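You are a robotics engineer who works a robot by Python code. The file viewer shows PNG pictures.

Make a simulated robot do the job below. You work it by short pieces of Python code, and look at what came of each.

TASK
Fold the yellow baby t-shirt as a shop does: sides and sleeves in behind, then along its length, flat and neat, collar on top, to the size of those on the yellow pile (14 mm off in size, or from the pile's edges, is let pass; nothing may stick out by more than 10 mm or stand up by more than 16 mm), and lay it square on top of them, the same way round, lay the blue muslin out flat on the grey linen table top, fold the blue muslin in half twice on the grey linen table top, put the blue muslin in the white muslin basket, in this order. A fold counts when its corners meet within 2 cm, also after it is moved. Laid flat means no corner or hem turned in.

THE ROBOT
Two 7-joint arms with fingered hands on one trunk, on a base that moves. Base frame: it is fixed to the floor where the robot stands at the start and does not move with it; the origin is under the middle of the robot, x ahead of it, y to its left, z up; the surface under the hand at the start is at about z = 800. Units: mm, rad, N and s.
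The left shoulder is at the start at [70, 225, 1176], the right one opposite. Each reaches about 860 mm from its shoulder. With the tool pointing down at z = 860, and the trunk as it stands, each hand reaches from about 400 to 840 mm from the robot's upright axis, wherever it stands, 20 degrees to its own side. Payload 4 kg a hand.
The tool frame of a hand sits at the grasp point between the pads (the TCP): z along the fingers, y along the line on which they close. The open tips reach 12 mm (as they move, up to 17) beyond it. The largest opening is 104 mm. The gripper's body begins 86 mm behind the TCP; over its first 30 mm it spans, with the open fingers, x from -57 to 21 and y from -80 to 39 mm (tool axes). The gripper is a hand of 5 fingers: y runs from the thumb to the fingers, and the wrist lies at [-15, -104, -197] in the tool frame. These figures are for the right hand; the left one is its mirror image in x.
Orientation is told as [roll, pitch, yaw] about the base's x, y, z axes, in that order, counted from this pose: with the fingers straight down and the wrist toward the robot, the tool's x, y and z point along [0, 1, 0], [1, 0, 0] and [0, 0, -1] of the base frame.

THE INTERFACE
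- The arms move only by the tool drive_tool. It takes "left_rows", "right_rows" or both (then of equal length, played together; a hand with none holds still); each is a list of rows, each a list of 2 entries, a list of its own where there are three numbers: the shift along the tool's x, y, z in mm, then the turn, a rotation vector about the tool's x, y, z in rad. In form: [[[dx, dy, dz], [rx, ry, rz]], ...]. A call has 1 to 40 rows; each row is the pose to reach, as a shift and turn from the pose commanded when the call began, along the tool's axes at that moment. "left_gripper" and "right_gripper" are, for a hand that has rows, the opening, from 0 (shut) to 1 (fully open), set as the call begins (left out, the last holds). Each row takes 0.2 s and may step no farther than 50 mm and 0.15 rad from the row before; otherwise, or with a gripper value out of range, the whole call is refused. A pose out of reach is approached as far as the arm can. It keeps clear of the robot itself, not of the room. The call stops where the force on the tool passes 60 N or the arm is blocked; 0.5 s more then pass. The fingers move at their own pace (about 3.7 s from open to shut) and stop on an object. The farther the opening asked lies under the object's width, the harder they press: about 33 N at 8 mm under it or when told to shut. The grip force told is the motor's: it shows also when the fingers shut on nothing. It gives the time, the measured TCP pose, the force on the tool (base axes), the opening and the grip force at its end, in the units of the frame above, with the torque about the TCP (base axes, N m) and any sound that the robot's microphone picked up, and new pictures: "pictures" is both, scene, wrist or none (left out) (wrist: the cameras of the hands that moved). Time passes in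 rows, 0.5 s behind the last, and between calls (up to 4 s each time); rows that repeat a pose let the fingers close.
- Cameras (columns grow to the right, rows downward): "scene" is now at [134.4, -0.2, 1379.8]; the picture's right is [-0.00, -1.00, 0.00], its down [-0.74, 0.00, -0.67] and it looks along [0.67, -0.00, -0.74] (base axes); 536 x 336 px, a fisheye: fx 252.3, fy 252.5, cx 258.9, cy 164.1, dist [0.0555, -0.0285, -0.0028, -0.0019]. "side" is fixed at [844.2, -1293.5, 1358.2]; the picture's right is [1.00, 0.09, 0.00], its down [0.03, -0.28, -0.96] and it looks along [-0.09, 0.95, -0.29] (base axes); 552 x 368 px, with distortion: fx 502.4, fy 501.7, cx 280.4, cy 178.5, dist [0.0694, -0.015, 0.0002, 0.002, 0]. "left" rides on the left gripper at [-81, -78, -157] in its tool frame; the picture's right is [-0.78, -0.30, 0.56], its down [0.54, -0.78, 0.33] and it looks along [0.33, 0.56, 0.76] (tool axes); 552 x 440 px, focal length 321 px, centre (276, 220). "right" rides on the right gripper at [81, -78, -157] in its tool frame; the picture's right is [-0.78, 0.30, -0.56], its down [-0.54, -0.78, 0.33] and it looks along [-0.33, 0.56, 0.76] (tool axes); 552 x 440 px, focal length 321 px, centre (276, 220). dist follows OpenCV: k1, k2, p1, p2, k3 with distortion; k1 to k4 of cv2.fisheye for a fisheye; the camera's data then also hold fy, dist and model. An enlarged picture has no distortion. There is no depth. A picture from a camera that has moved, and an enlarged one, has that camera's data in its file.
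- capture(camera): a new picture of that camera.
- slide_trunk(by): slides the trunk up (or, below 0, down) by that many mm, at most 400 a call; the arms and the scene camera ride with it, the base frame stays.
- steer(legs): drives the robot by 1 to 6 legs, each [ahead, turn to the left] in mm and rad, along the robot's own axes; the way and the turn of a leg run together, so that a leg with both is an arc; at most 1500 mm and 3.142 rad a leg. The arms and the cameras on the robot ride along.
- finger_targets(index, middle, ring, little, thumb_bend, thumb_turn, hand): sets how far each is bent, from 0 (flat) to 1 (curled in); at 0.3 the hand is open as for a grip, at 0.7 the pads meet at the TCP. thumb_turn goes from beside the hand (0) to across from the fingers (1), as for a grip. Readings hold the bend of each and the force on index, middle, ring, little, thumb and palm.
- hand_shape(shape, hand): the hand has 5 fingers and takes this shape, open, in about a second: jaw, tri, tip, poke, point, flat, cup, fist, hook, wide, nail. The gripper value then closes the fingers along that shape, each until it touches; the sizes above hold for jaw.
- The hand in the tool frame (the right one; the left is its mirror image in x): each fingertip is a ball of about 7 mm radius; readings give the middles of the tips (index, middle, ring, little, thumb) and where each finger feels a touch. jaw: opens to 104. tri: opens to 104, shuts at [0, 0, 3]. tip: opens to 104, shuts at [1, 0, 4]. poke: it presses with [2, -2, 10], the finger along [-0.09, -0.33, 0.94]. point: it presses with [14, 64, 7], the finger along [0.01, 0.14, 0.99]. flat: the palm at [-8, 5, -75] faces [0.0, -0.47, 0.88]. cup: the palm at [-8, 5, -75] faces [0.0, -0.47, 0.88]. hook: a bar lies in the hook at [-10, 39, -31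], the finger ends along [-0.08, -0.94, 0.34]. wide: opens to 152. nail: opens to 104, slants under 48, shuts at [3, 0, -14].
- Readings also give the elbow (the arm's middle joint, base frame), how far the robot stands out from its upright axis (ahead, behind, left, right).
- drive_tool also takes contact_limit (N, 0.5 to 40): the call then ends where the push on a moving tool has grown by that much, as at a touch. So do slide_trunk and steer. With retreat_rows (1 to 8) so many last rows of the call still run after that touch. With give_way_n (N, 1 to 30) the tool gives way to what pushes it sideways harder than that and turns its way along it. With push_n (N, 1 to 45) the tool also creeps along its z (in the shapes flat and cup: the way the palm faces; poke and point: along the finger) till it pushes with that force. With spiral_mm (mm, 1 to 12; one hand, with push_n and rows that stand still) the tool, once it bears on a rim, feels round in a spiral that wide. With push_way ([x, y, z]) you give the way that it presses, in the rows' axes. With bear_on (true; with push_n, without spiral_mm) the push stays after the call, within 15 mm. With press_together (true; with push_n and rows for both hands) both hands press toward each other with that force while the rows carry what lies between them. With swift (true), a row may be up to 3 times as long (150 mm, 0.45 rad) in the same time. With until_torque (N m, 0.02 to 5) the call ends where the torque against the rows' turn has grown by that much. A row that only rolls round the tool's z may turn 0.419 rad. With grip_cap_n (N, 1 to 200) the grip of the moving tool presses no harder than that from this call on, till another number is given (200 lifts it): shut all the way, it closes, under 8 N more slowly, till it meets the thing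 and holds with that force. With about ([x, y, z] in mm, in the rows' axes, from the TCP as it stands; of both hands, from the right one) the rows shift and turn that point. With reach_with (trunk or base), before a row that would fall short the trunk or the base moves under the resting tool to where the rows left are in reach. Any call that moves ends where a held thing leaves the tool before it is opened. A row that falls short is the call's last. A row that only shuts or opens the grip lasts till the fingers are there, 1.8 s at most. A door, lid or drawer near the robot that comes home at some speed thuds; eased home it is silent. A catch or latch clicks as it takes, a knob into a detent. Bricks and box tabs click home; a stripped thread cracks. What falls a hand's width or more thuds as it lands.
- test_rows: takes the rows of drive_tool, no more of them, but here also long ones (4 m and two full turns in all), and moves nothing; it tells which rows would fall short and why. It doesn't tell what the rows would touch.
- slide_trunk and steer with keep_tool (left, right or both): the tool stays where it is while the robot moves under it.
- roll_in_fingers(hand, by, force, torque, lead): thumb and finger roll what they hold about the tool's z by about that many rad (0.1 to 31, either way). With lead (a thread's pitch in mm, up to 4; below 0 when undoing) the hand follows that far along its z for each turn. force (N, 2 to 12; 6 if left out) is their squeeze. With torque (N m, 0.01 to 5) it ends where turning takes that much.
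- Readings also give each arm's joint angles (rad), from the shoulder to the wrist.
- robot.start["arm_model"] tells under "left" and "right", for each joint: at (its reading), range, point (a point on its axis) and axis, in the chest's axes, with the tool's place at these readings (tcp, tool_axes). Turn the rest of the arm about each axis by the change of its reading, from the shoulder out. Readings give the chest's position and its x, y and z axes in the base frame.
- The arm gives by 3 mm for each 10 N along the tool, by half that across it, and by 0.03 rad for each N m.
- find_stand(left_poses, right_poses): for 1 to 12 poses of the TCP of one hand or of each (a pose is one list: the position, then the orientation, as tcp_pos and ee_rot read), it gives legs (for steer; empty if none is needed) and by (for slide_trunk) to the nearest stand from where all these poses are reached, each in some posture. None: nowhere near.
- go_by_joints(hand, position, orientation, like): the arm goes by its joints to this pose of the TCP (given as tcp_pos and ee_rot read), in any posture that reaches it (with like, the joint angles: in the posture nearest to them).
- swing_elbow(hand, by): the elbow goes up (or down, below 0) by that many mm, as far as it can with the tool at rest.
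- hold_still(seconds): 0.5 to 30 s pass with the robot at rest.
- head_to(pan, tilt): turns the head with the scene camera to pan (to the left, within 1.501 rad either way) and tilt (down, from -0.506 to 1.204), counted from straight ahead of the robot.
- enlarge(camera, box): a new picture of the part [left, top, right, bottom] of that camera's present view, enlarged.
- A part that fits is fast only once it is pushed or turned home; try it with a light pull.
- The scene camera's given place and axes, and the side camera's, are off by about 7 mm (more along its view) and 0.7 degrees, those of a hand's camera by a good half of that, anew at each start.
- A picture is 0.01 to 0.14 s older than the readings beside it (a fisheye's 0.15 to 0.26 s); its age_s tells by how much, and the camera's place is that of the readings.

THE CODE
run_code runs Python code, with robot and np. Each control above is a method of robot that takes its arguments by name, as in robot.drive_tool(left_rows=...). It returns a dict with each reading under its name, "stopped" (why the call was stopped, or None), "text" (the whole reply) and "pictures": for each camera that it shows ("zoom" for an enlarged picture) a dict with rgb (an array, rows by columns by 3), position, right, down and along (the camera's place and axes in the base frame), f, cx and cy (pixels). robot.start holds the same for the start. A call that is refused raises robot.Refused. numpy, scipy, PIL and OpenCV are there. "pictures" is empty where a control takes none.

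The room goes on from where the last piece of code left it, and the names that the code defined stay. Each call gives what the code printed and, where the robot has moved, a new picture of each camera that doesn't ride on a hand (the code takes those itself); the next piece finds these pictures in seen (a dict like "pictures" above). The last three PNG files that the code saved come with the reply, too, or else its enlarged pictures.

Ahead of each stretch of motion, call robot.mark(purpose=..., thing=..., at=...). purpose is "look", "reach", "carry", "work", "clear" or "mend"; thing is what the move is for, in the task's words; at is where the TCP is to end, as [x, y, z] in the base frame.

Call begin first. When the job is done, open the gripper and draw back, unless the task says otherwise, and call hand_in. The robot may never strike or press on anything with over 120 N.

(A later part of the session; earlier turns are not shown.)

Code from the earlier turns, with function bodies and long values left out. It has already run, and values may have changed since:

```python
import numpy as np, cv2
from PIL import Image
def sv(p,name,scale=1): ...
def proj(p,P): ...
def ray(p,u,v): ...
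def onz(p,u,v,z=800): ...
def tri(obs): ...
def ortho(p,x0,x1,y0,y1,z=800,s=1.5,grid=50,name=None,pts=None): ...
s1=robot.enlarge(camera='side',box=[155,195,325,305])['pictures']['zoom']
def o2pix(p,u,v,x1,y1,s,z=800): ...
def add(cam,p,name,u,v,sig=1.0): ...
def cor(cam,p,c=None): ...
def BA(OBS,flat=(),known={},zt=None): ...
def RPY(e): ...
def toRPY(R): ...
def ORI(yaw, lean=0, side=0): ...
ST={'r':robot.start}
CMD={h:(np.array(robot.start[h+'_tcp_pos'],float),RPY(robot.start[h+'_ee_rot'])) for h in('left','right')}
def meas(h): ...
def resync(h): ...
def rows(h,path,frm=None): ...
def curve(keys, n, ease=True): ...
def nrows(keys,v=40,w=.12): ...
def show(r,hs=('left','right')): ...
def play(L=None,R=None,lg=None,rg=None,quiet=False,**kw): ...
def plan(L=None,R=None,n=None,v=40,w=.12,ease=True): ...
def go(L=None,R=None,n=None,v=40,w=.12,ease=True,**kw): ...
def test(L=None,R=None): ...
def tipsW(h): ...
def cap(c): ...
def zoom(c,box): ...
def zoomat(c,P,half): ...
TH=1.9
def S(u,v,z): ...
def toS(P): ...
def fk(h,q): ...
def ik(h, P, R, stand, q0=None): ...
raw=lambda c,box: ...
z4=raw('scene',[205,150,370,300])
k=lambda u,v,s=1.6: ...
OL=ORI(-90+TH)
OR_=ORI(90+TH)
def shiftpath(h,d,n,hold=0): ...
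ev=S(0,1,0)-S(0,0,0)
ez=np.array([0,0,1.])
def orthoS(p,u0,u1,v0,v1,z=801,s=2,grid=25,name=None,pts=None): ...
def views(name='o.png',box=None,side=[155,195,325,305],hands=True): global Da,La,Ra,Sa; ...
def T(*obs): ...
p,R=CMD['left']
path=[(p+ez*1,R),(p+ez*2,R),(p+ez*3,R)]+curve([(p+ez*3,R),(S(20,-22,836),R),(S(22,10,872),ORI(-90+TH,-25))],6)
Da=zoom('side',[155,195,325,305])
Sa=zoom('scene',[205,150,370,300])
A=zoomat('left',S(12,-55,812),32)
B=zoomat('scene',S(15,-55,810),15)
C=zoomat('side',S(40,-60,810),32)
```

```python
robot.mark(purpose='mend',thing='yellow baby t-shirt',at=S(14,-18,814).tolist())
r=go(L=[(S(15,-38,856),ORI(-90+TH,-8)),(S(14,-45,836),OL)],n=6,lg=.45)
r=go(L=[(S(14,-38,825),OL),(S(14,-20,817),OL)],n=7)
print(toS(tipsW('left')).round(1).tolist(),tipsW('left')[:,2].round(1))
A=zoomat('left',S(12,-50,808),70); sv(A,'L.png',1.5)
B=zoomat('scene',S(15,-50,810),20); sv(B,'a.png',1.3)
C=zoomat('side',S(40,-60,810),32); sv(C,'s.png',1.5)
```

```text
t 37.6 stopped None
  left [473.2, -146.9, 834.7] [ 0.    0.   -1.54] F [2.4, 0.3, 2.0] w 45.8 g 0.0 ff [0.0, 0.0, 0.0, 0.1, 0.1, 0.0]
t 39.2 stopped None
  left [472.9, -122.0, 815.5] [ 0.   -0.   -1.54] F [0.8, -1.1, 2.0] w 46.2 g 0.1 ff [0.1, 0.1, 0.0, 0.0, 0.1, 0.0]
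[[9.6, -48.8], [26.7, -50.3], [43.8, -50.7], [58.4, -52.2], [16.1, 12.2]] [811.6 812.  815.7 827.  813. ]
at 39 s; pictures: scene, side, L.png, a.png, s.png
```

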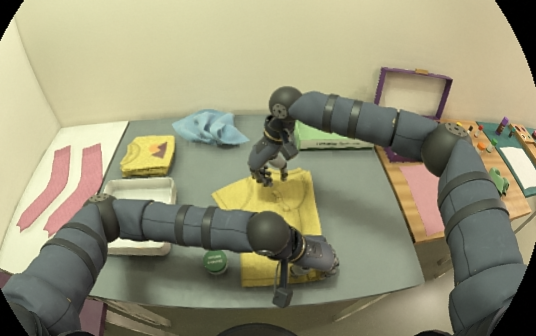

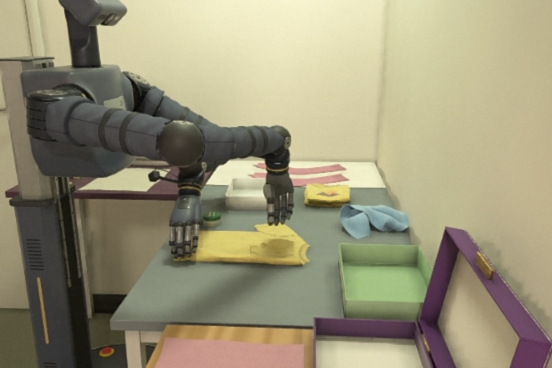

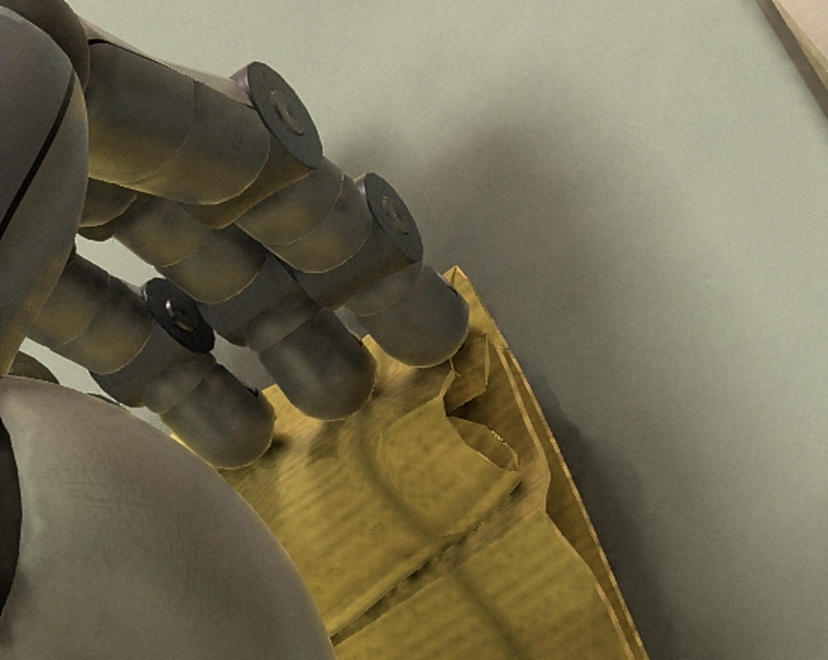

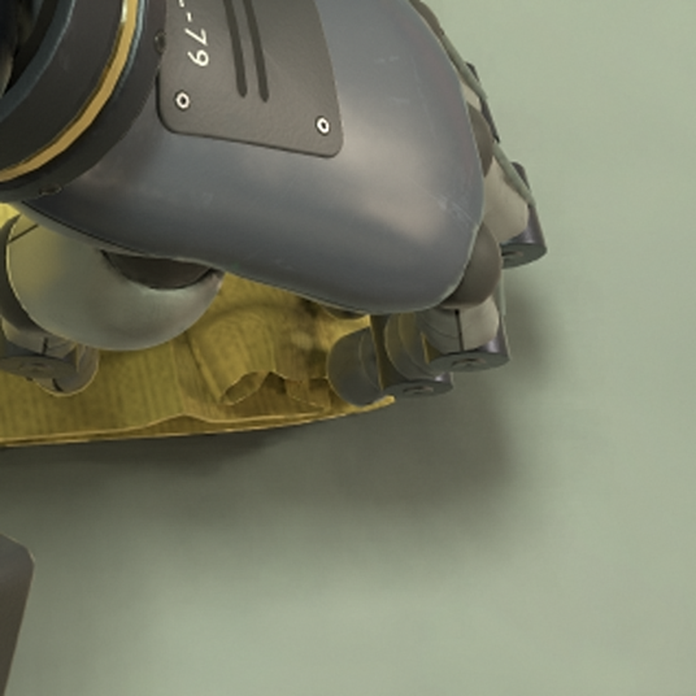

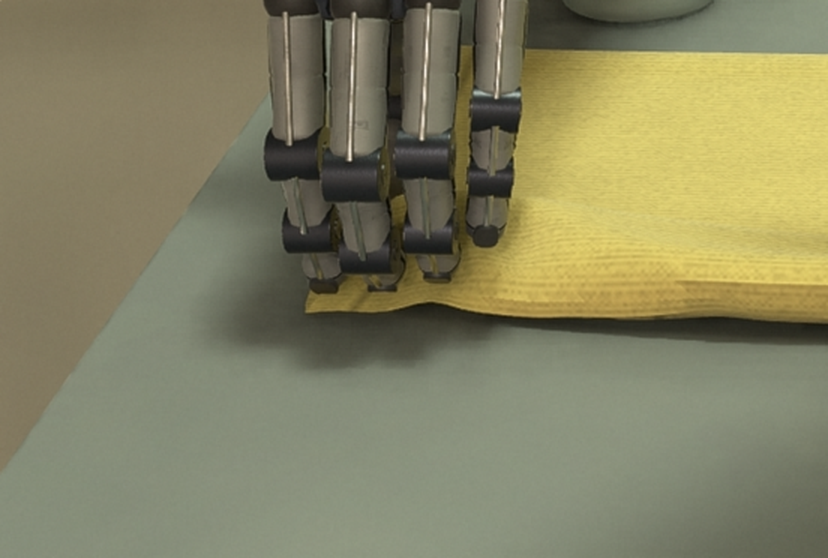

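```python
r=go(L=[(S(14,-27,816),OL),(S(14,-28,813.5),OL)],n=4)
robot.mark(purpose='clear',thing='yellow baby t-shirt',at=S(30,10,880).tolist())
r=go(L=[(S(14,-28,835),OL),(S(30,10,880),ORI(-90+TH,-8))],n=6,lg=.45)
A=zoomat('left',S(25,-50,808),70); sv(A,'L.png',1.5)
Da=zoom('side',[155,195,325,305]); sv(Da,'s.png',1.6)
Sa=zoom('scene',[205,150,370,300]); orthoS(Sa,-30,380,-240,240,name='o.png');
```

```text
t 40.5 stopped None
  left [472.3, -130.1, 813.6] [ 0.   -0.   -1.54] F [0.3, 1.1, 5.0] w 46.5 g 0.0 ff [0.1, 0.0, 0.0, 0.0, 0.0, 0.0]
t 42.2 stopped None
  left [487.9, -90.9, 878.8] [ 0.   -0.14 -1.54] F [0.2, -0.5, 0.7] w 47.2 g 0.0 ff [0.0, 0.0, 0.0, 0.0, 0.1, 0.1]
at 42 s; pictures: scene, side, L.png, s.png, o.png
```

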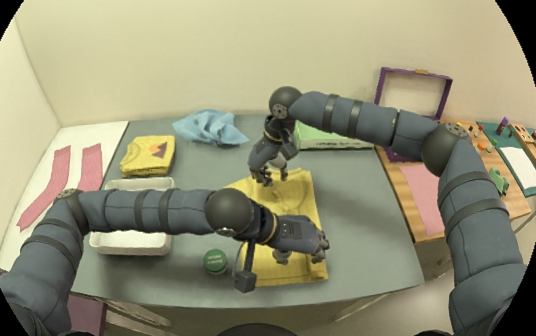

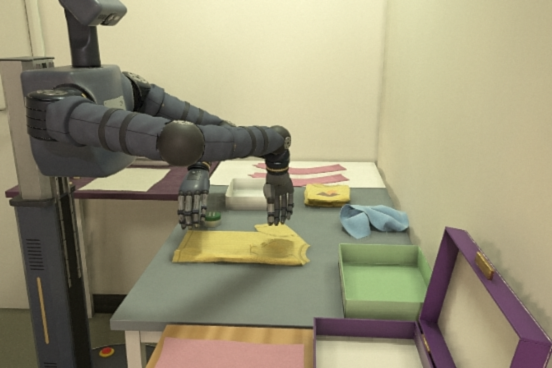

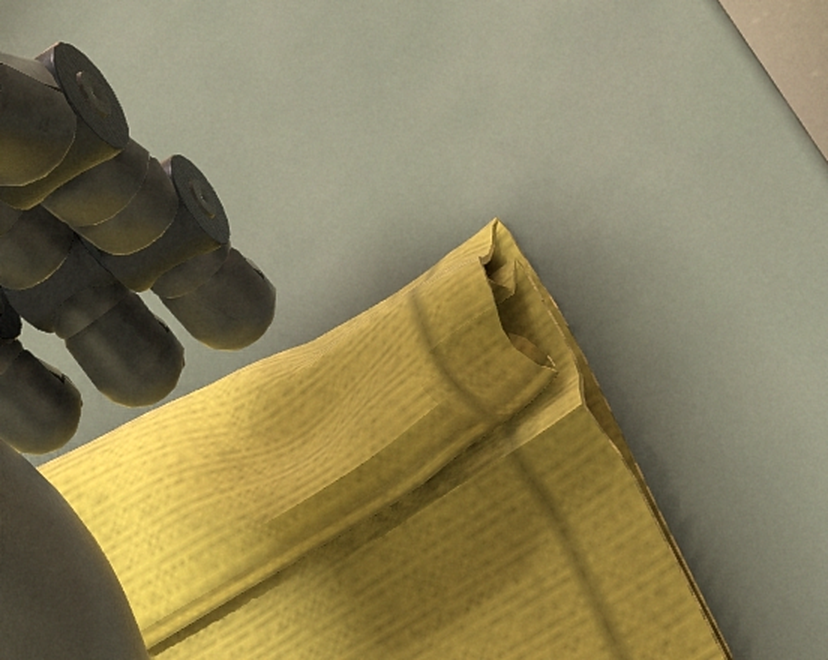

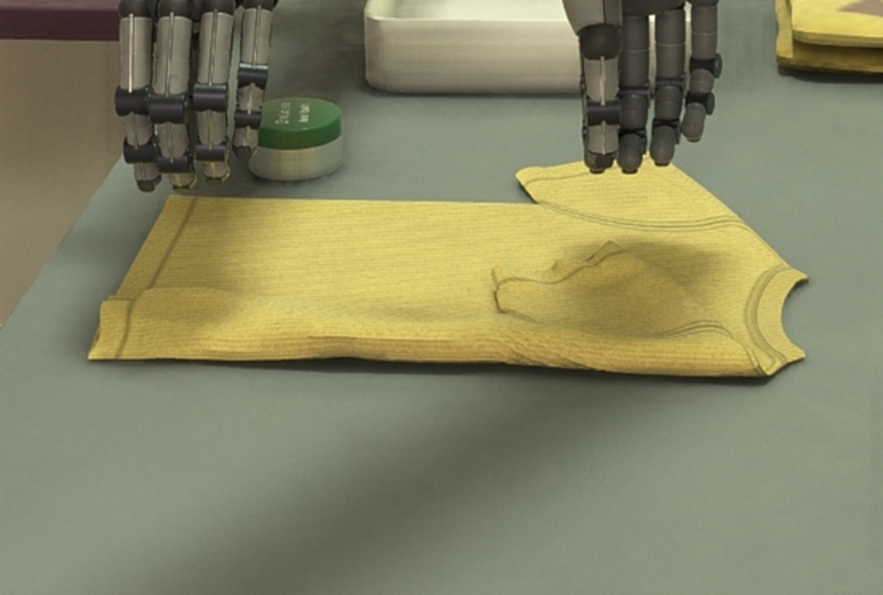

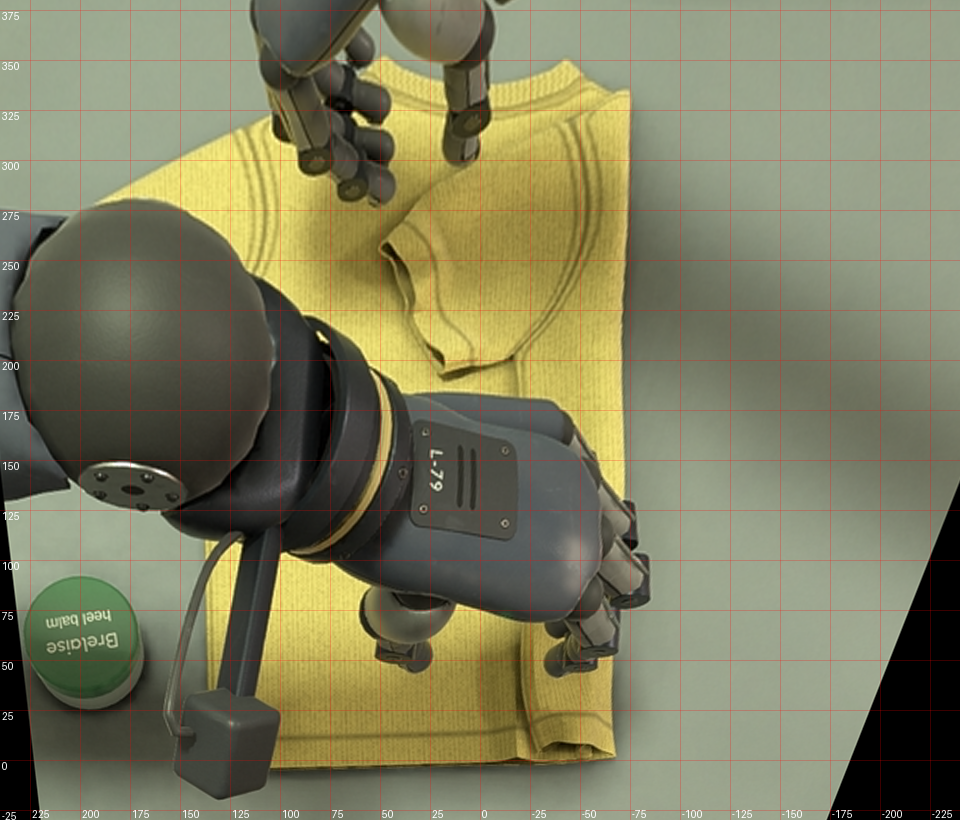

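```python
z4c=cor('scene',z4); s1c=cor('side',s1)
J,res=T((z4c,70,627,1.8),(s1c,331,130,1.8)); print(J,res)
for uv in[(133,628),(7,628),(70,565),(70,690)]: print(toS(onz(z4c,*k(*uv,1.8),J[2])).round(1))
pl=plan(L=[(S(100,140,905),OL),(S(246,196,838),OL)],R=[(S(170,15,905),ORI(85,10)),(S(50,70,880),ORI(90+TH,0)),(S(8,122,850),ORI(90+TH))],v=35)
print(len(pl['L'])); t=test(**pl)
```

```text
[ 55.6 195.  826.7] [0.1 0.1]
[ 53.9 167.9]
[ 56.1 221.8]
[ 82.8 197. ]
[ 29.4 192.9]
13
every row is in reach
left fingertips at the last pose, as now bent (base frame): [[692.0, 72.0, 832.0], [709.0, 71.0, 832.0], [726.0, 72.0, 836.0], [741.0, 70.0, 848.0], [696.0, 134.0, 833.0]]
right fingertips at the last pose, as now bent (base frame): [[453.0, 35.0, 846.0], [470.0, 36.0, 846.0], [487.0, 37.0, 850.0], [502.0, 39.0, 862.0], [461.0, -1.0, 847.0]]
at 42 s; pictures: scene, side
```

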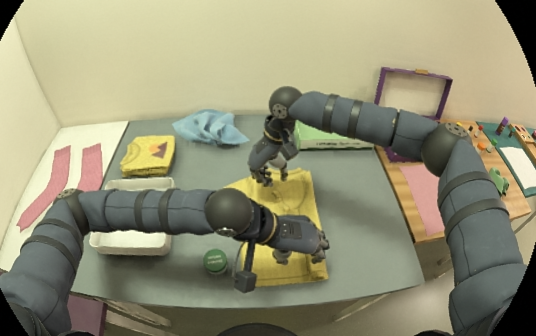

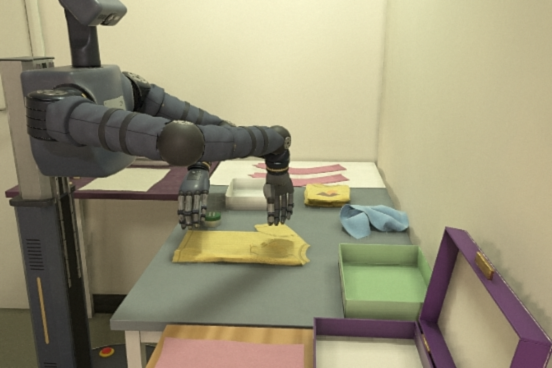

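```python
robot.mark(purpose='reach',thing='yellow baby t-shirt',at=S(246,196,832).tolist())
pl=plan(L=[(S(100,140,905),OL),(S(228,192,870),OL),(S(246,197,830),OL)],R=[(S(170,15,905),ORI(85,10)),(S(40,85,880),OR_),(S(9,127,830),OR_)],v=35)
r=play(**pl,lg=.18,rg=.14)
for h in('left','right'): print(toS(tipsW(h)).round(1).tolist(),tipsW(h)[:,2].round(1),r[h+'_elbow'])
La=cap('left'); Ra=cap('right'); Image.fromarray(np.hstack([La['rgb'],Ra['rgb']])).save('LR.png')
orthoS(La,150,330,100,260,z=801.5,s=4,grid=10,name='a.png'); orthoS(Ra,-30,130,60,230,z=801.5,s=4,grid=10,name='b.png');
```

```text
t 45.3 stopped None
  left [697.4, 102.5, 828.4] [ 0.   -0.   -1.54] F [1.0, 0.1, 0.8] w 18.9 g 0.1 ff [0.0, 0.0, 0.1, 0.0, 0.1, 0.1]
  right [460.3, 22.9, 830.0] [-0.   0.   1.6] F [0.4, 0.1, 0.6] w 14.7 g 0.1 ff [0.0, 0.2, 0.0, 0.1, 0.0, 0.1]
[[241.1, 181.5], [259.2, 180.4], [275.1, 180.8], [289.9, 178.9], [247.7, 214.8]] [824.7 824.8 829.  840.4 825.1] [479.0, 415.0, 1061.0]
[[2.3, 140.5], [18.4, 140.8], [35.2, 141.0], [51.6, 143.0], [8.7, 110.7]] [825.5 825.5 830.  842.3 827. ] [495.0, -390.0, 1055.0]
at 45 s; pictures: scene, side, LR.png, a.png, b.png
```

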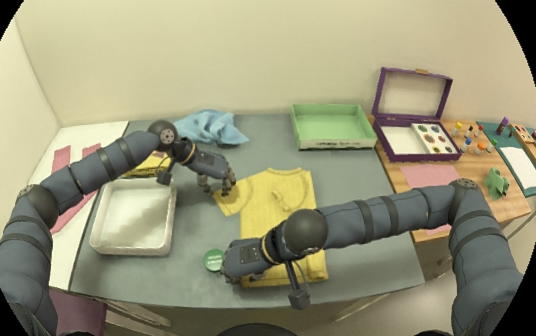

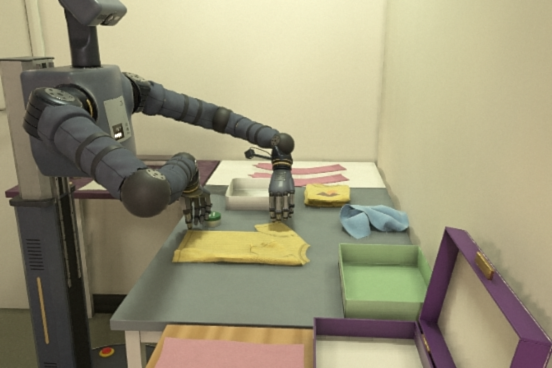

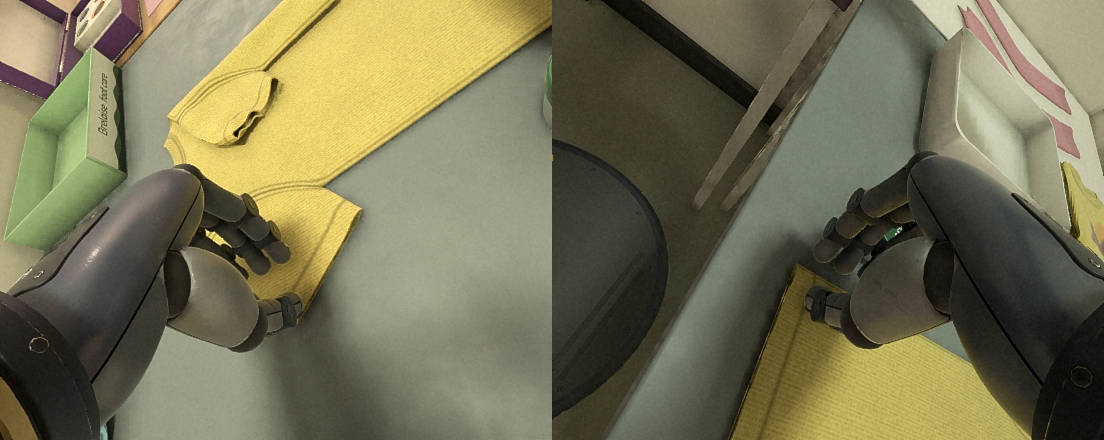

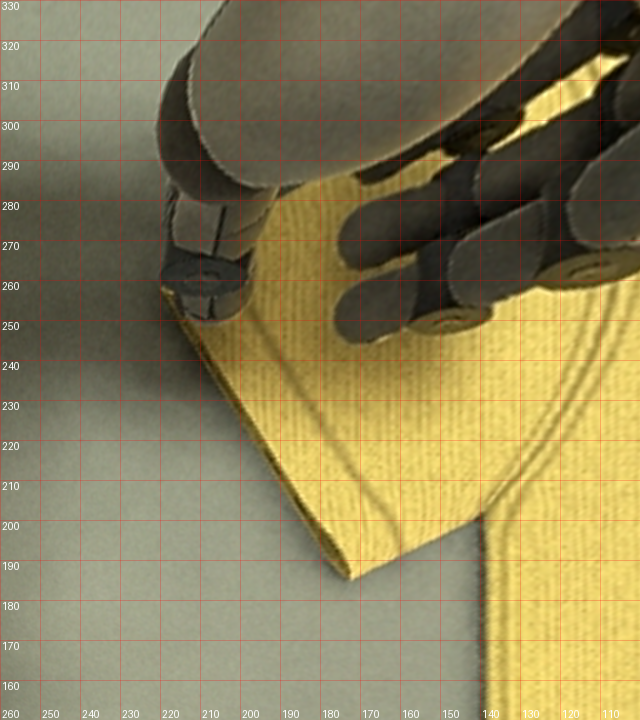

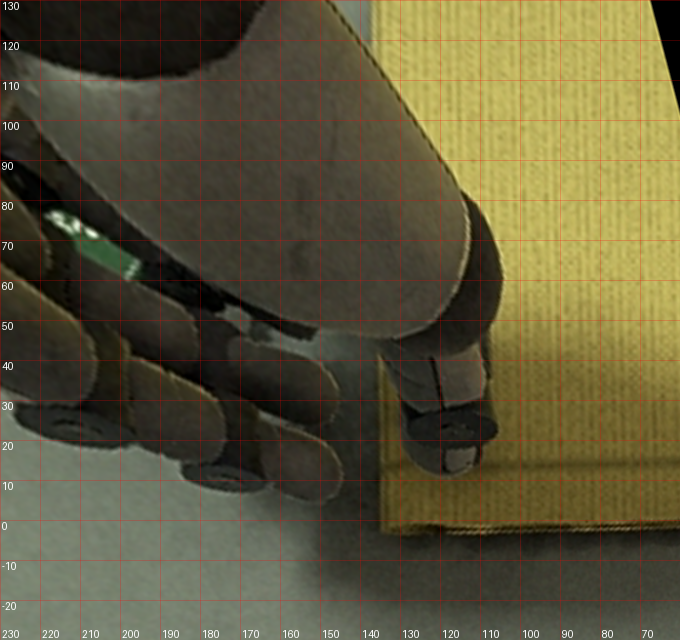

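```python
r=go(L=[(S(248,196,814.5),OL)],R=[(S(11,127,813.5),OR_)],n=3)
robot.mark(purpose='work',thing='yellow baby t-shirt',at=S(248,184,812).tolist())
r=play(L=[CMD['left']]*3,R=[CMD['right']]*3,push_n=7)
r=play(L=shiftpath('left',-ev*12,4,2),R=shiftpath('right',-ev*10,4,2),lg=0,rg=0,push_n=7,grip_cap_n=10)
for h in('left','right'): print(r[h+'_fingertips'],toS(tipsW(h)).round(1).tolist(),tipsW(h)[:,2].round(1))
A=zoomat('left',meas('left')[0],90); B=zoomat('right',meas('right')[0],70)
Image.fromarray(np.hstack([A['rgb'],B['rgb']])).save('LR0.png')
robot.mark(purpose='work',thing='yellow baby t-shirt',at=S(248,150,880).tolist())
r=go(L=[(S(248,177,842),OL),(S(248,152,880),ORI(-90+TH,10))],R=[(S(11,114,823),OR_),(S(11,104,836),ORI(90+TH,-10))],n=6)
A=zoomat('left',meas('left')[0],130); B=zoomat('right',meas('right')[0],100)
Image.fromarray(np.hstack([A['rgb'],B['rgb']])).save('LR.png')
Sa=zoom('scene',[205,150,370,300]); orthoS(Sa,-30,380,-240,240,name='o.png');
```

```text
t 46.3 stopped None
  left [698.7, 101.8, 813.9] [ 0.   -0.   -1.54] F [1.5, 1.6, 3.4] w 18.9 g 0.0 ff [0.1, 0.1, 0.1, 0.0, 0.0, 0.0]
  right [462.3, 22.8, 813.5] [-0.   0.   1.6] F [-0.2, 0.2, 2.0] w 14.7 g 0.1 ff [0.0, 0.0, 0.1, 0.1, 0.0, 0.0]
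t 47.4 stopped None
  left [699.4, 101.2, 813.6] [ 0.   -0.   -1.53] F [0.6, 2.0, 8.0] w 17.8 g 0.1 ff [0.0, 0.0, 0.0, 0.0, 0.0, 0.1]
  right [462.1, 22.9, 813.4] [-0.   0.   1.6] F [0.8, -1.0, 7.8] w 11.9 g 0.0 ff [0.1, 0.0, 0.0, 0.0, 0.0, 0.0]
t 49.1 stopped None
  left [699.8, 90.0, 813.3] [ 0.   -0.   -1.53] F [0.5, 1.6, 5.1] w 0.0 g 9.7 ff [0.0, 0.0, 0.1, 0.0, 0.1, 0.0]
  right [463.1, 13.0, 813.0] [-0.  -0.   1.6] F [-1.7, 0.3, 6.5] w 0.0 g 10.0 ff [0.1, 0.1, 0.0, 0.0, 0.0, 0.0]
[[-7.5, 1.5, 4.6], [12.4, -0.5, 4.2], [27.3, -0.3, 0.9], [43.5, 1.5, -12.0], [0.5, -4.7, 2.8]] [[242.1, 183.5], [262.0, 185.6], [276.9, 185.4], [293.0, 183.7], [250.1, 189.7]] [808.7 809.2 812.5 825.5 810.5]
[[8.4, 3.2, 3.9], [-10.9, 3.0, 4.0], [-27.5, -0.6, 0.1], [-42.9, 0.7, -11.6], [-2.0, -1.0, 2.7]] [[2.1, 119.1], [21.4, 118.9], [37.9, 115.3], [53.3, 116.6], [12.5, 114.9]] [809.1 809.  813.  824.8 810.3]
t 50.9 stopped None
  left [699.9, 56.8, 878.5] [-0.    0.18 -1.54] F [0.3, 0.7, 0.2] w 0.0 g 3.1 ff [0.1, 0.0, 0.0, 0.0, 0.0, 0.1]
  right [463.9, 0.7, 835.7] [ 0.01 -0.17  1.6 ] F [-1.2, -0.4, 0.9] w 0.0 g 3.2 ff [0.1, 0.1, 0.0, 0.0, 0.1, 0.0]
at 53 s; pictures: scene, side, LR0.png, LR.png, o.png
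```

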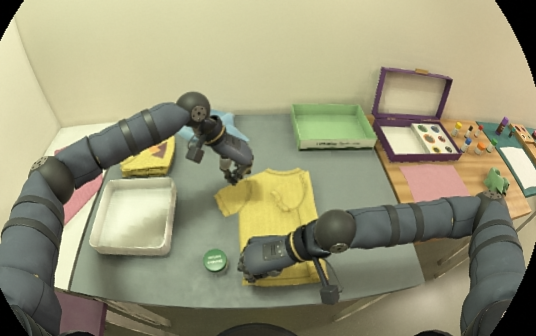

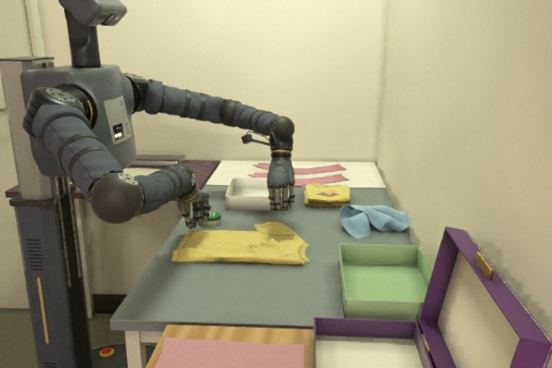

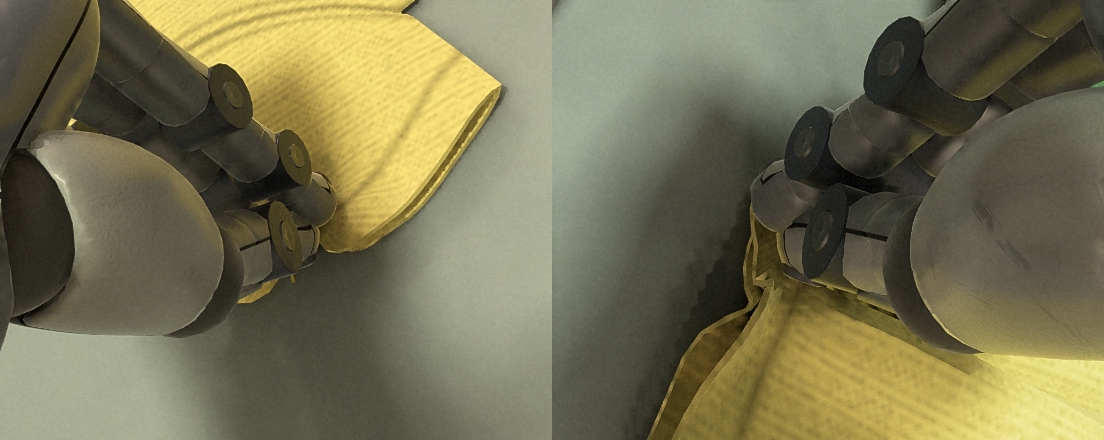

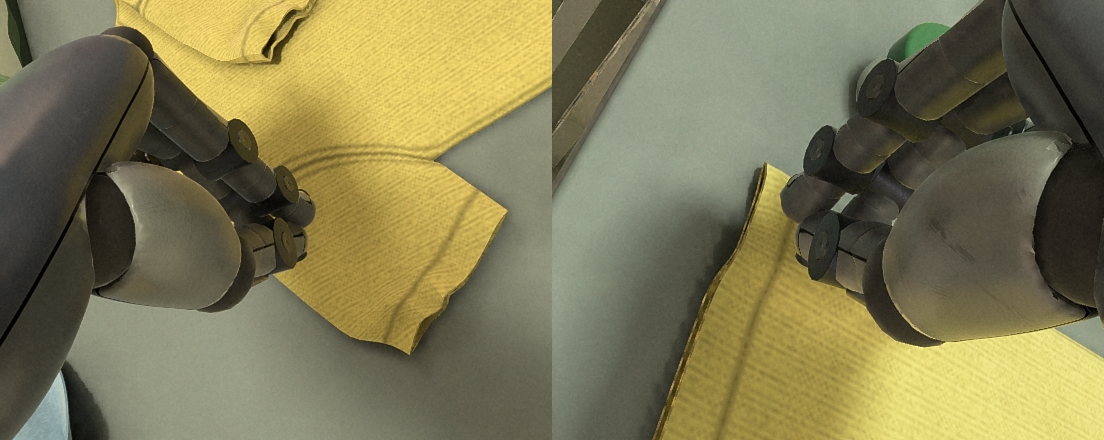

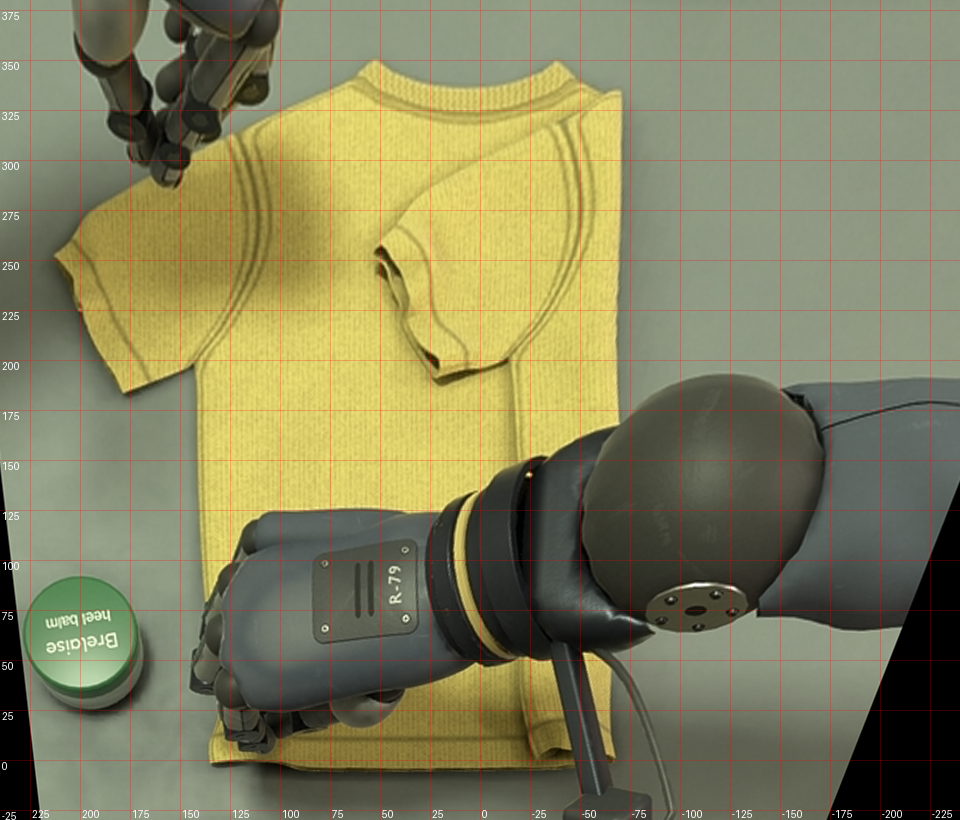

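```python
robot.mark(purpose='mend',thing='yellow baby t-shirt',at=S(246,182,813).tolist())
r=go(L=[(S(246,176,858),OL),(S(246,183,835),OL),(S(246,183,814.5),OL)],R=[(S(14,112,856),OR_),(S(18,122,872),OR_)],n=7,lg=.31,rg=.31)
r=play(L=[CMD['left']]*3,push_n=8)
print(toS(tipsW('left')).round(1).tolist())
r=play(L=shiftpath('left',-ev*17,6,2),lg=0,push_n=8,grip_cap_n=15)
print(r['left_fingertips'],toS(tipsW('left')).round(1).tolist())
A=zoomat('left',meas('left')[0],90)
robot.mark(purpose='work',thing='yellow baby t-shirt',at=S(247,90,890).tolist())
r=go(L=[(S(246,160,840),OL),(S(246,135,873),ORI(-90+TH,10))],n=5)
print(r['left_fingertips'])
B=zoomat('left',meas('left')[0],130)
Image.fromarray(np.hstack([A['rgb'],B['rgb']])).save('LR.png')
Sa=zoom('scene',[205,150,370,300]); orthoS(Sa,-30,380,-240,240,name='o.png');
```

```text
t 55.3 stopped None
  left [696.3, 87.6, 813.8] [-0.    0.   -1.54] F [-0.5, -0.7, 4.5] w 30.8 g 0.0 ff [0.1, 0.1, 0.0, 0.0, 0.0, 0.0]
  right [469.7, 19.6, 871.7] [ 0.01 -0.    1.61] F [1.4, -0.2, -0.5] w 32.9 g 0.0 ff [0.0, 0.0, 0.0, 0.1, 0.2, 0.0]
t 56.4 stopped None
  left [696.4, 87.6, 813.4] [-0.   -0.   -1.54] F [-0.6, -0.9, 8.7] w 31.1 g 0.0 ff [0.0, 0.0, 0.0, 0.0, 0.1, 0.1]
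[[240.1, 159.4], [256.4, 160.1], [274.0, 160.0], [289.3, 156.2], [245.6, 206.6]]
t 58.5 stopped None
  left [697.1, 69.9, 813.5] [-0.    0.   -1.54] F [-0.4, 0.8, 7.5] w 0.0 g 14.9 ff [0.0, 0.1, 0.1, 0.0, 0.1, 0.1]
[[-5.9, 4.2, 3.9], [11.0, 1.4, 4.2], [28.3, 0.0, 0.2], [42.4, 0.5, -11.9], [-0.6, -10.1, 2.8]] [[240.3, 160.9], [257.2, 163.6], [274.5, 164.9], [288.6, 164.3], [245.7, 175.1]]
t 60.1 stopped None
  left [698.2, 41.2, 872.1] [-0.    0.18 -1.53] F [0.4, -0.3, 0.3] w 0.0 g 14.9 ff [0.0, 0.1, 0.0, 0.0, 0.0, 0.1]
[[-7.4, 4.8, 5.0], [9.4, 1.6, 2.9], [28.3, 0.0, 0.2], [42.4, 0.5, -11.9], [1.0, -7.8, 2.7]]
at 60 s; pictures: scene, side, LR.png, o.png
```

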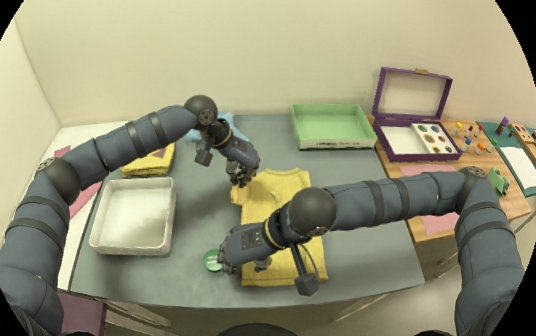

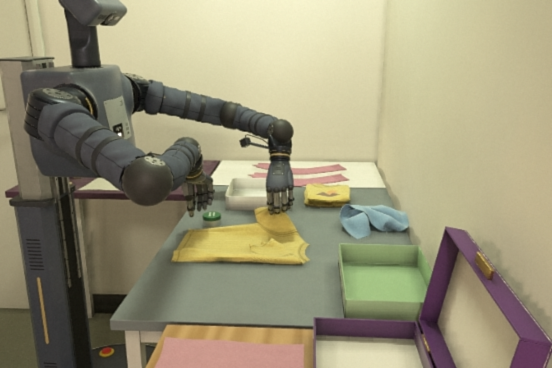

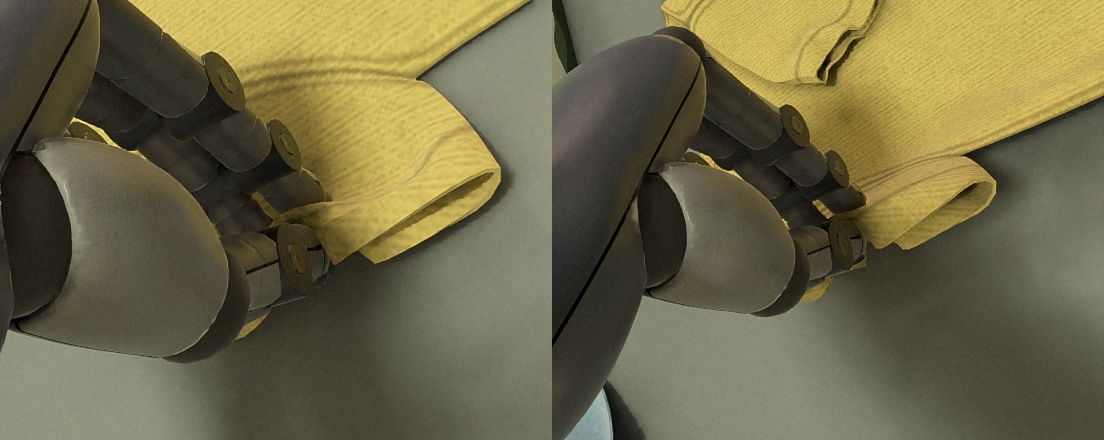

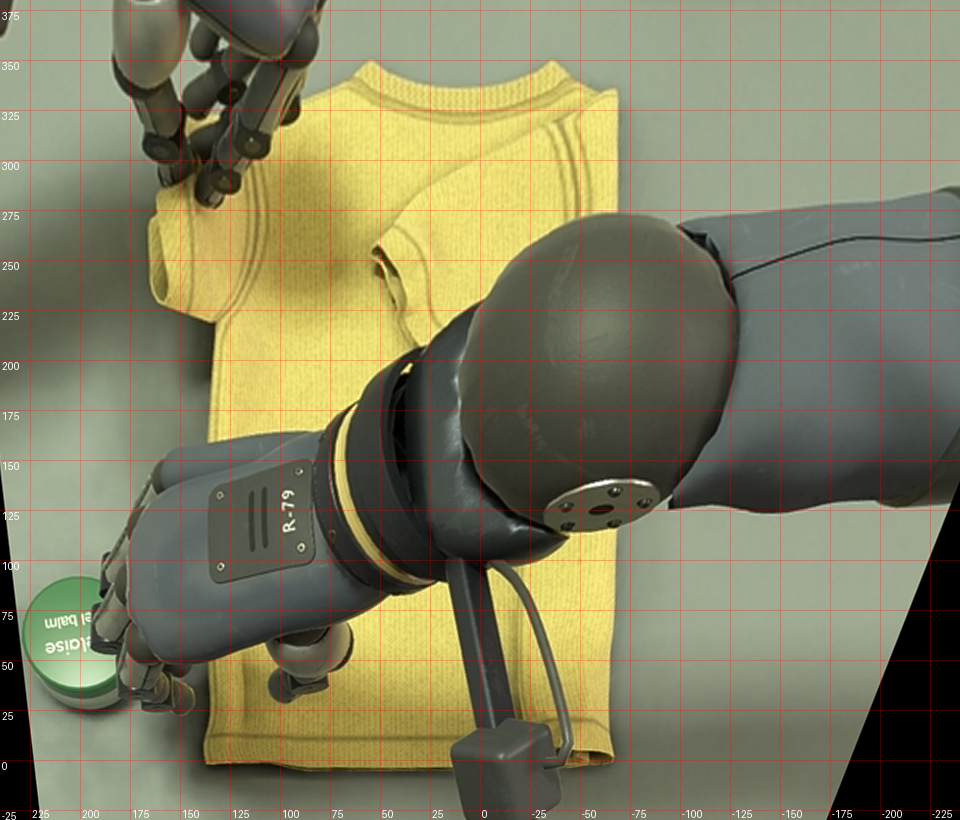

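```python
robot.mark(purpose='work',thing='yellow baby t-shirt',at=S(246,20,868).tolist())
r=go(L=[(S(246,85,891),ORI(-90+TH,22)),(S(246,22,869),ORI(-90+TH,36))],n=7)
B=zoomat('right',S(60,110,815),150); sv(B,'R.png',1.5)
Da=zoom('side',[155,195,325,305]); sv(Da,'s.png',1.6)
Sa=zoom('scene',[205,150,370,300]); orthoS(Sa,-30,380,-240,240,name='o.png');
```

```text
t 62.1 stopped None
  left [701.1, -71.8, 867.1] [-0.01  0.63 -1.54] F [3.3, -0.5, 1.8] w 0.0 g 15.4 ff [0.0, 0.0, 0.0, 0.0, 0.1, 0.0]
at 62 s; pictures: scene, side, R.png, s.png, o.png
```

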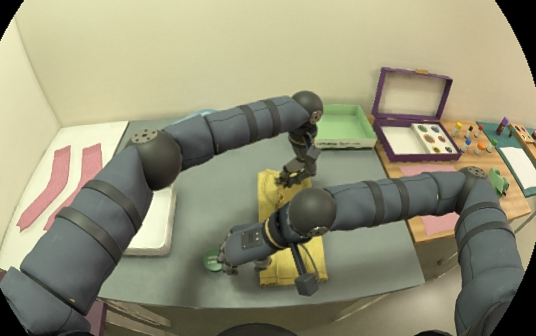

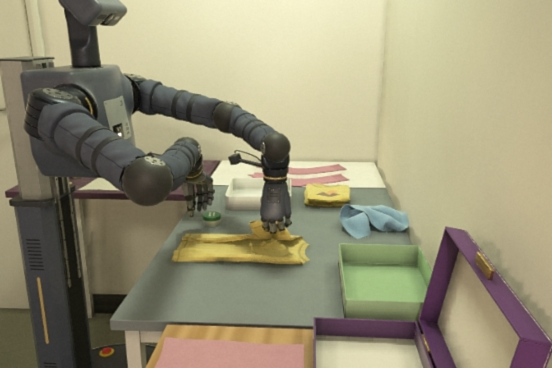

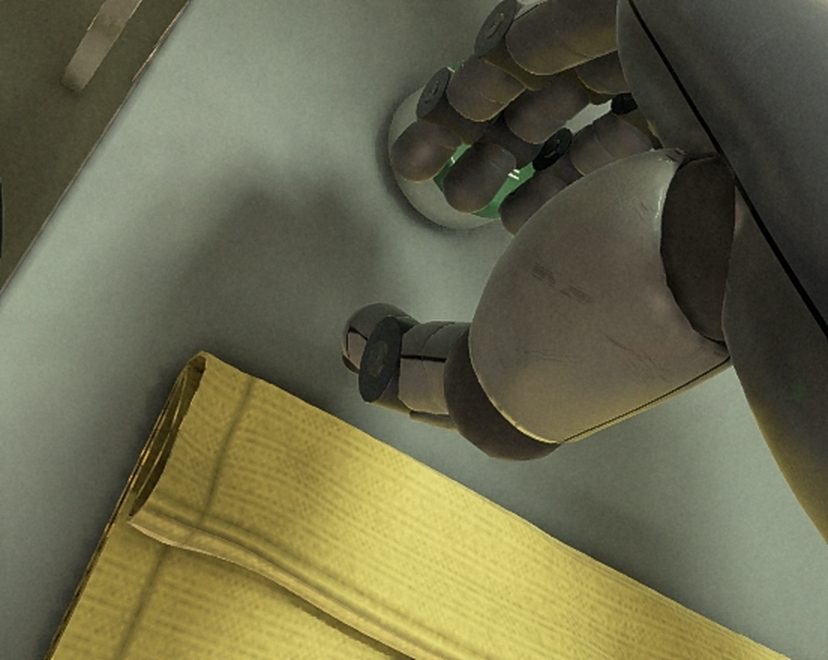

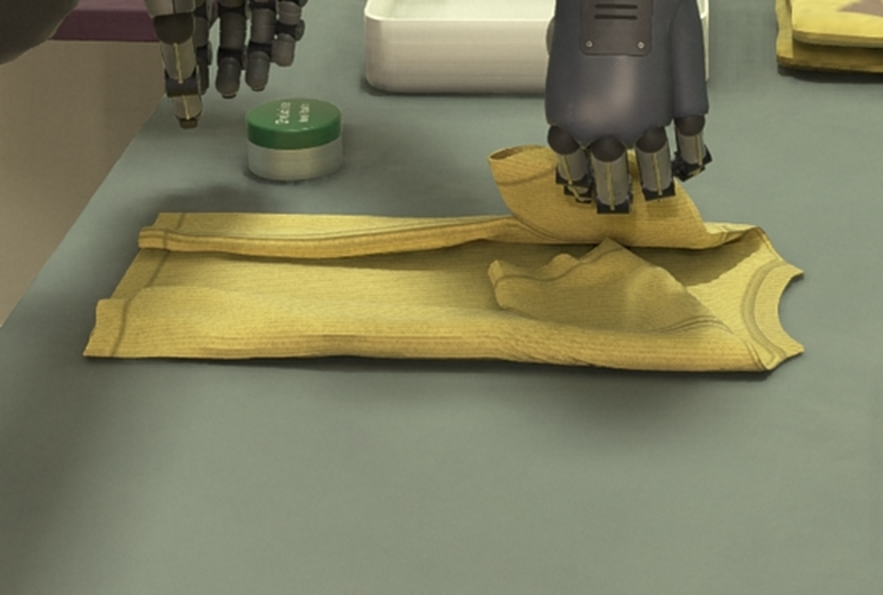

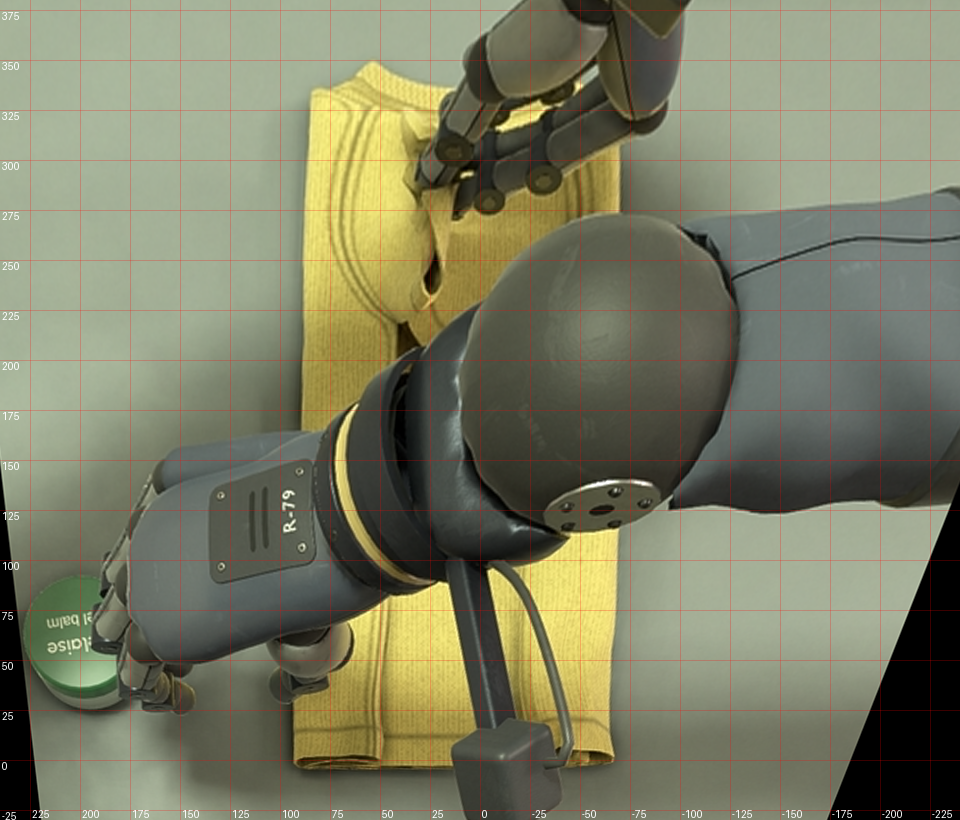

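```python
robot.mark(purpose='work',thing='yellow baby t-shirt',at=S(251,-12,833).tolist())
r=go(L=[(S(249,0,850),ORI(-90+TH,42)),(S(251,-12,833),ORI(-90+TH,45))],R=[(S(15,60,890),ORI(88)),(S(5,-110,890),ORI(70))],n=7)
Da=zoom('side',[155,195,325,305]); sv(Da,'s.png',1.6)
Sa=zoom('scene',[205,150,370,300]); orthoS(Sa,-30,380,-160,160,s=2.4,name='o.png');
```

```text
!! off by left 20.40137589552857
!! off by right 55.334245267693646
t 64.0 stopped None
  left [705.4, -93.7, 848.4] [-0.01  0.73 -1.54] F [2.1, -0.9, 0.3] w 0.0 g 15.3 ff [0.1, 0.1, 0.0, 0.0, 0.1, 0.0]
  right [467.7, -157.7, 889.6] [0.01 0.   1.32] F [1.5, 0.0, 0.9] w 32.9 g 0.1 ff [0.1, 0.1, 0.1, 0.0, 0.1, 0.0]
at 64 s; pictures: scene, side, s.png, o.png
```

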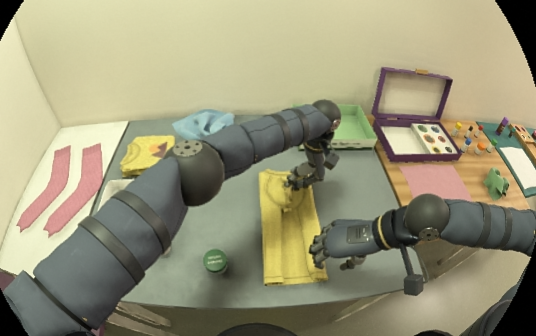

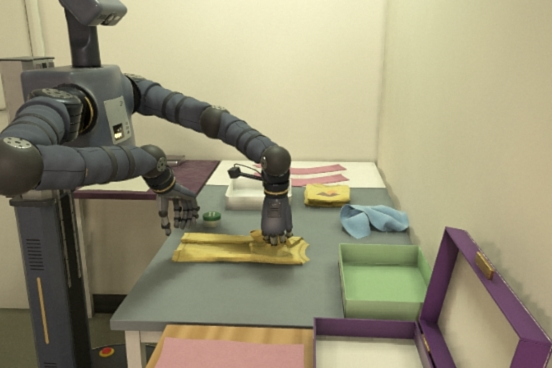

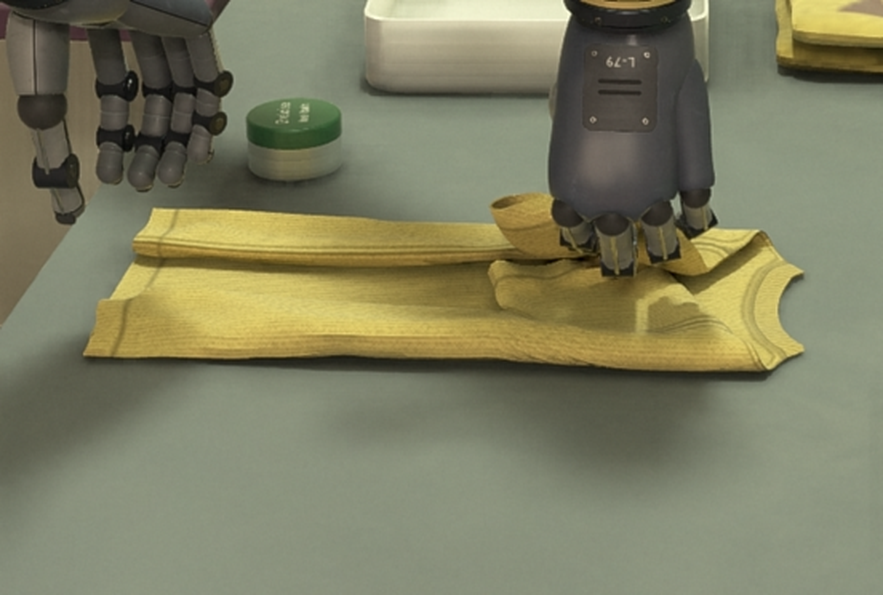

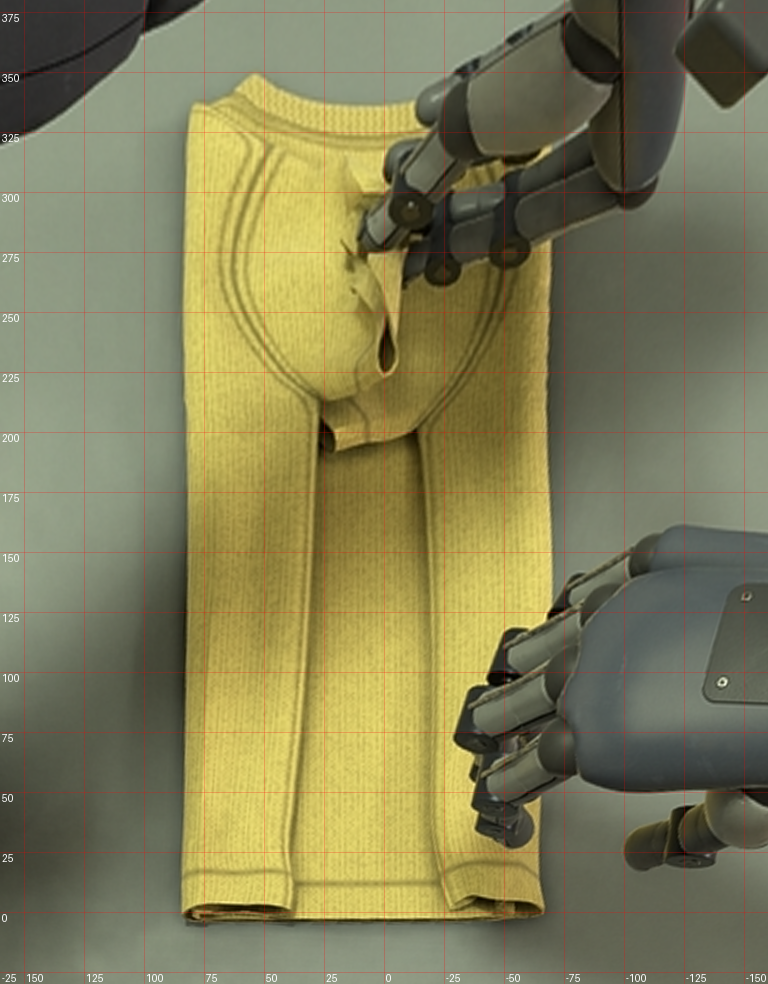

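```python
print([l for l in ST['r']['text'].split('\n') if 'short' in l])
for h in('left','right'): CMD[h]=meas(h)
_play=play
def play(L=None,R=None,check=True,**kw):
    if check and 'push_n' not in kw and 'reach_with' not in kw:
        a={}
        if L is not None: a['left_rows']=rows('left',L)
        if R is not None: a['right_rows']=rows('right',R)
        t=robot.test_rows(**a)
        if 'every row' not in t['text']: raise RuntimeError(t['text'])
    r=_play(L,R,**kw)
    sh=[l for l in r['text'].split('\n') if 'short' in l]
    if sh:
        print(sh)
        for h,P in(('left',L),('right',R)):
            if P is not None: resync(h)
    return r
print(toS(CMD['left'][0]))
robot.mark(purpose='work',thing='yellow baby t-shirt',at=S(249,-6,836).tolist())
r=go(L=[(S(249,-6,837),ORI(-90+TH,33))],n=3)
robot.mark(purpose='clear',thing='yellow baby t-shirt',at=S(235,-20,900).tolist())
p,R=CMD['left']
path=[(p+ez*1,R),(p+ez*3,R),(p+ez*5,R)]+curve([(p+ez*5,R),(S(246,-22,856),ORI(-90+TH,24)),(S(225,-15,905),ORI(-80,8))],6)
r=play(L=path,lg=.25)
Da=zoom('side',[155,195,325,305]); sv(Da,'s.png',1.6)
Sa=zoom('scene',[205,150,370,300]); orthoS(Sa,-30,380,-160,160,s=2.4,name='o.png');
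A=zoomat('left',S(250,0,810),140); sv(A,'L.png',1.4)
```

```text
['left hand out of reach, approached as far as the arm can: row 5 (row 5: the arm is stretched; short by 9.0 mm and 0.017 rad)']
[249.07813294   1.24245315]
t 65.0 stopped None
  left [705.5, -100.4, 837.4] [ 0.01  0.58 -1.54] F [2.2, 0.5, 0.0] w 0.0 g 15.3 ff [0.1, 0.0, 0.1, 0.0, 0.0, 0.0]
t 68.3 stopped None
  left [681.1, -110.6, 904.7] [ 0.    0.14 -1.4 ] F [1.5, -1.8, 0.3] w 27.3 g 0.1 ff [0.0, 0.0, 0.1, 0.1, 0.0, 0.0]
at 68 s; pictures: scene, side, s.png, o.png, L.png
```

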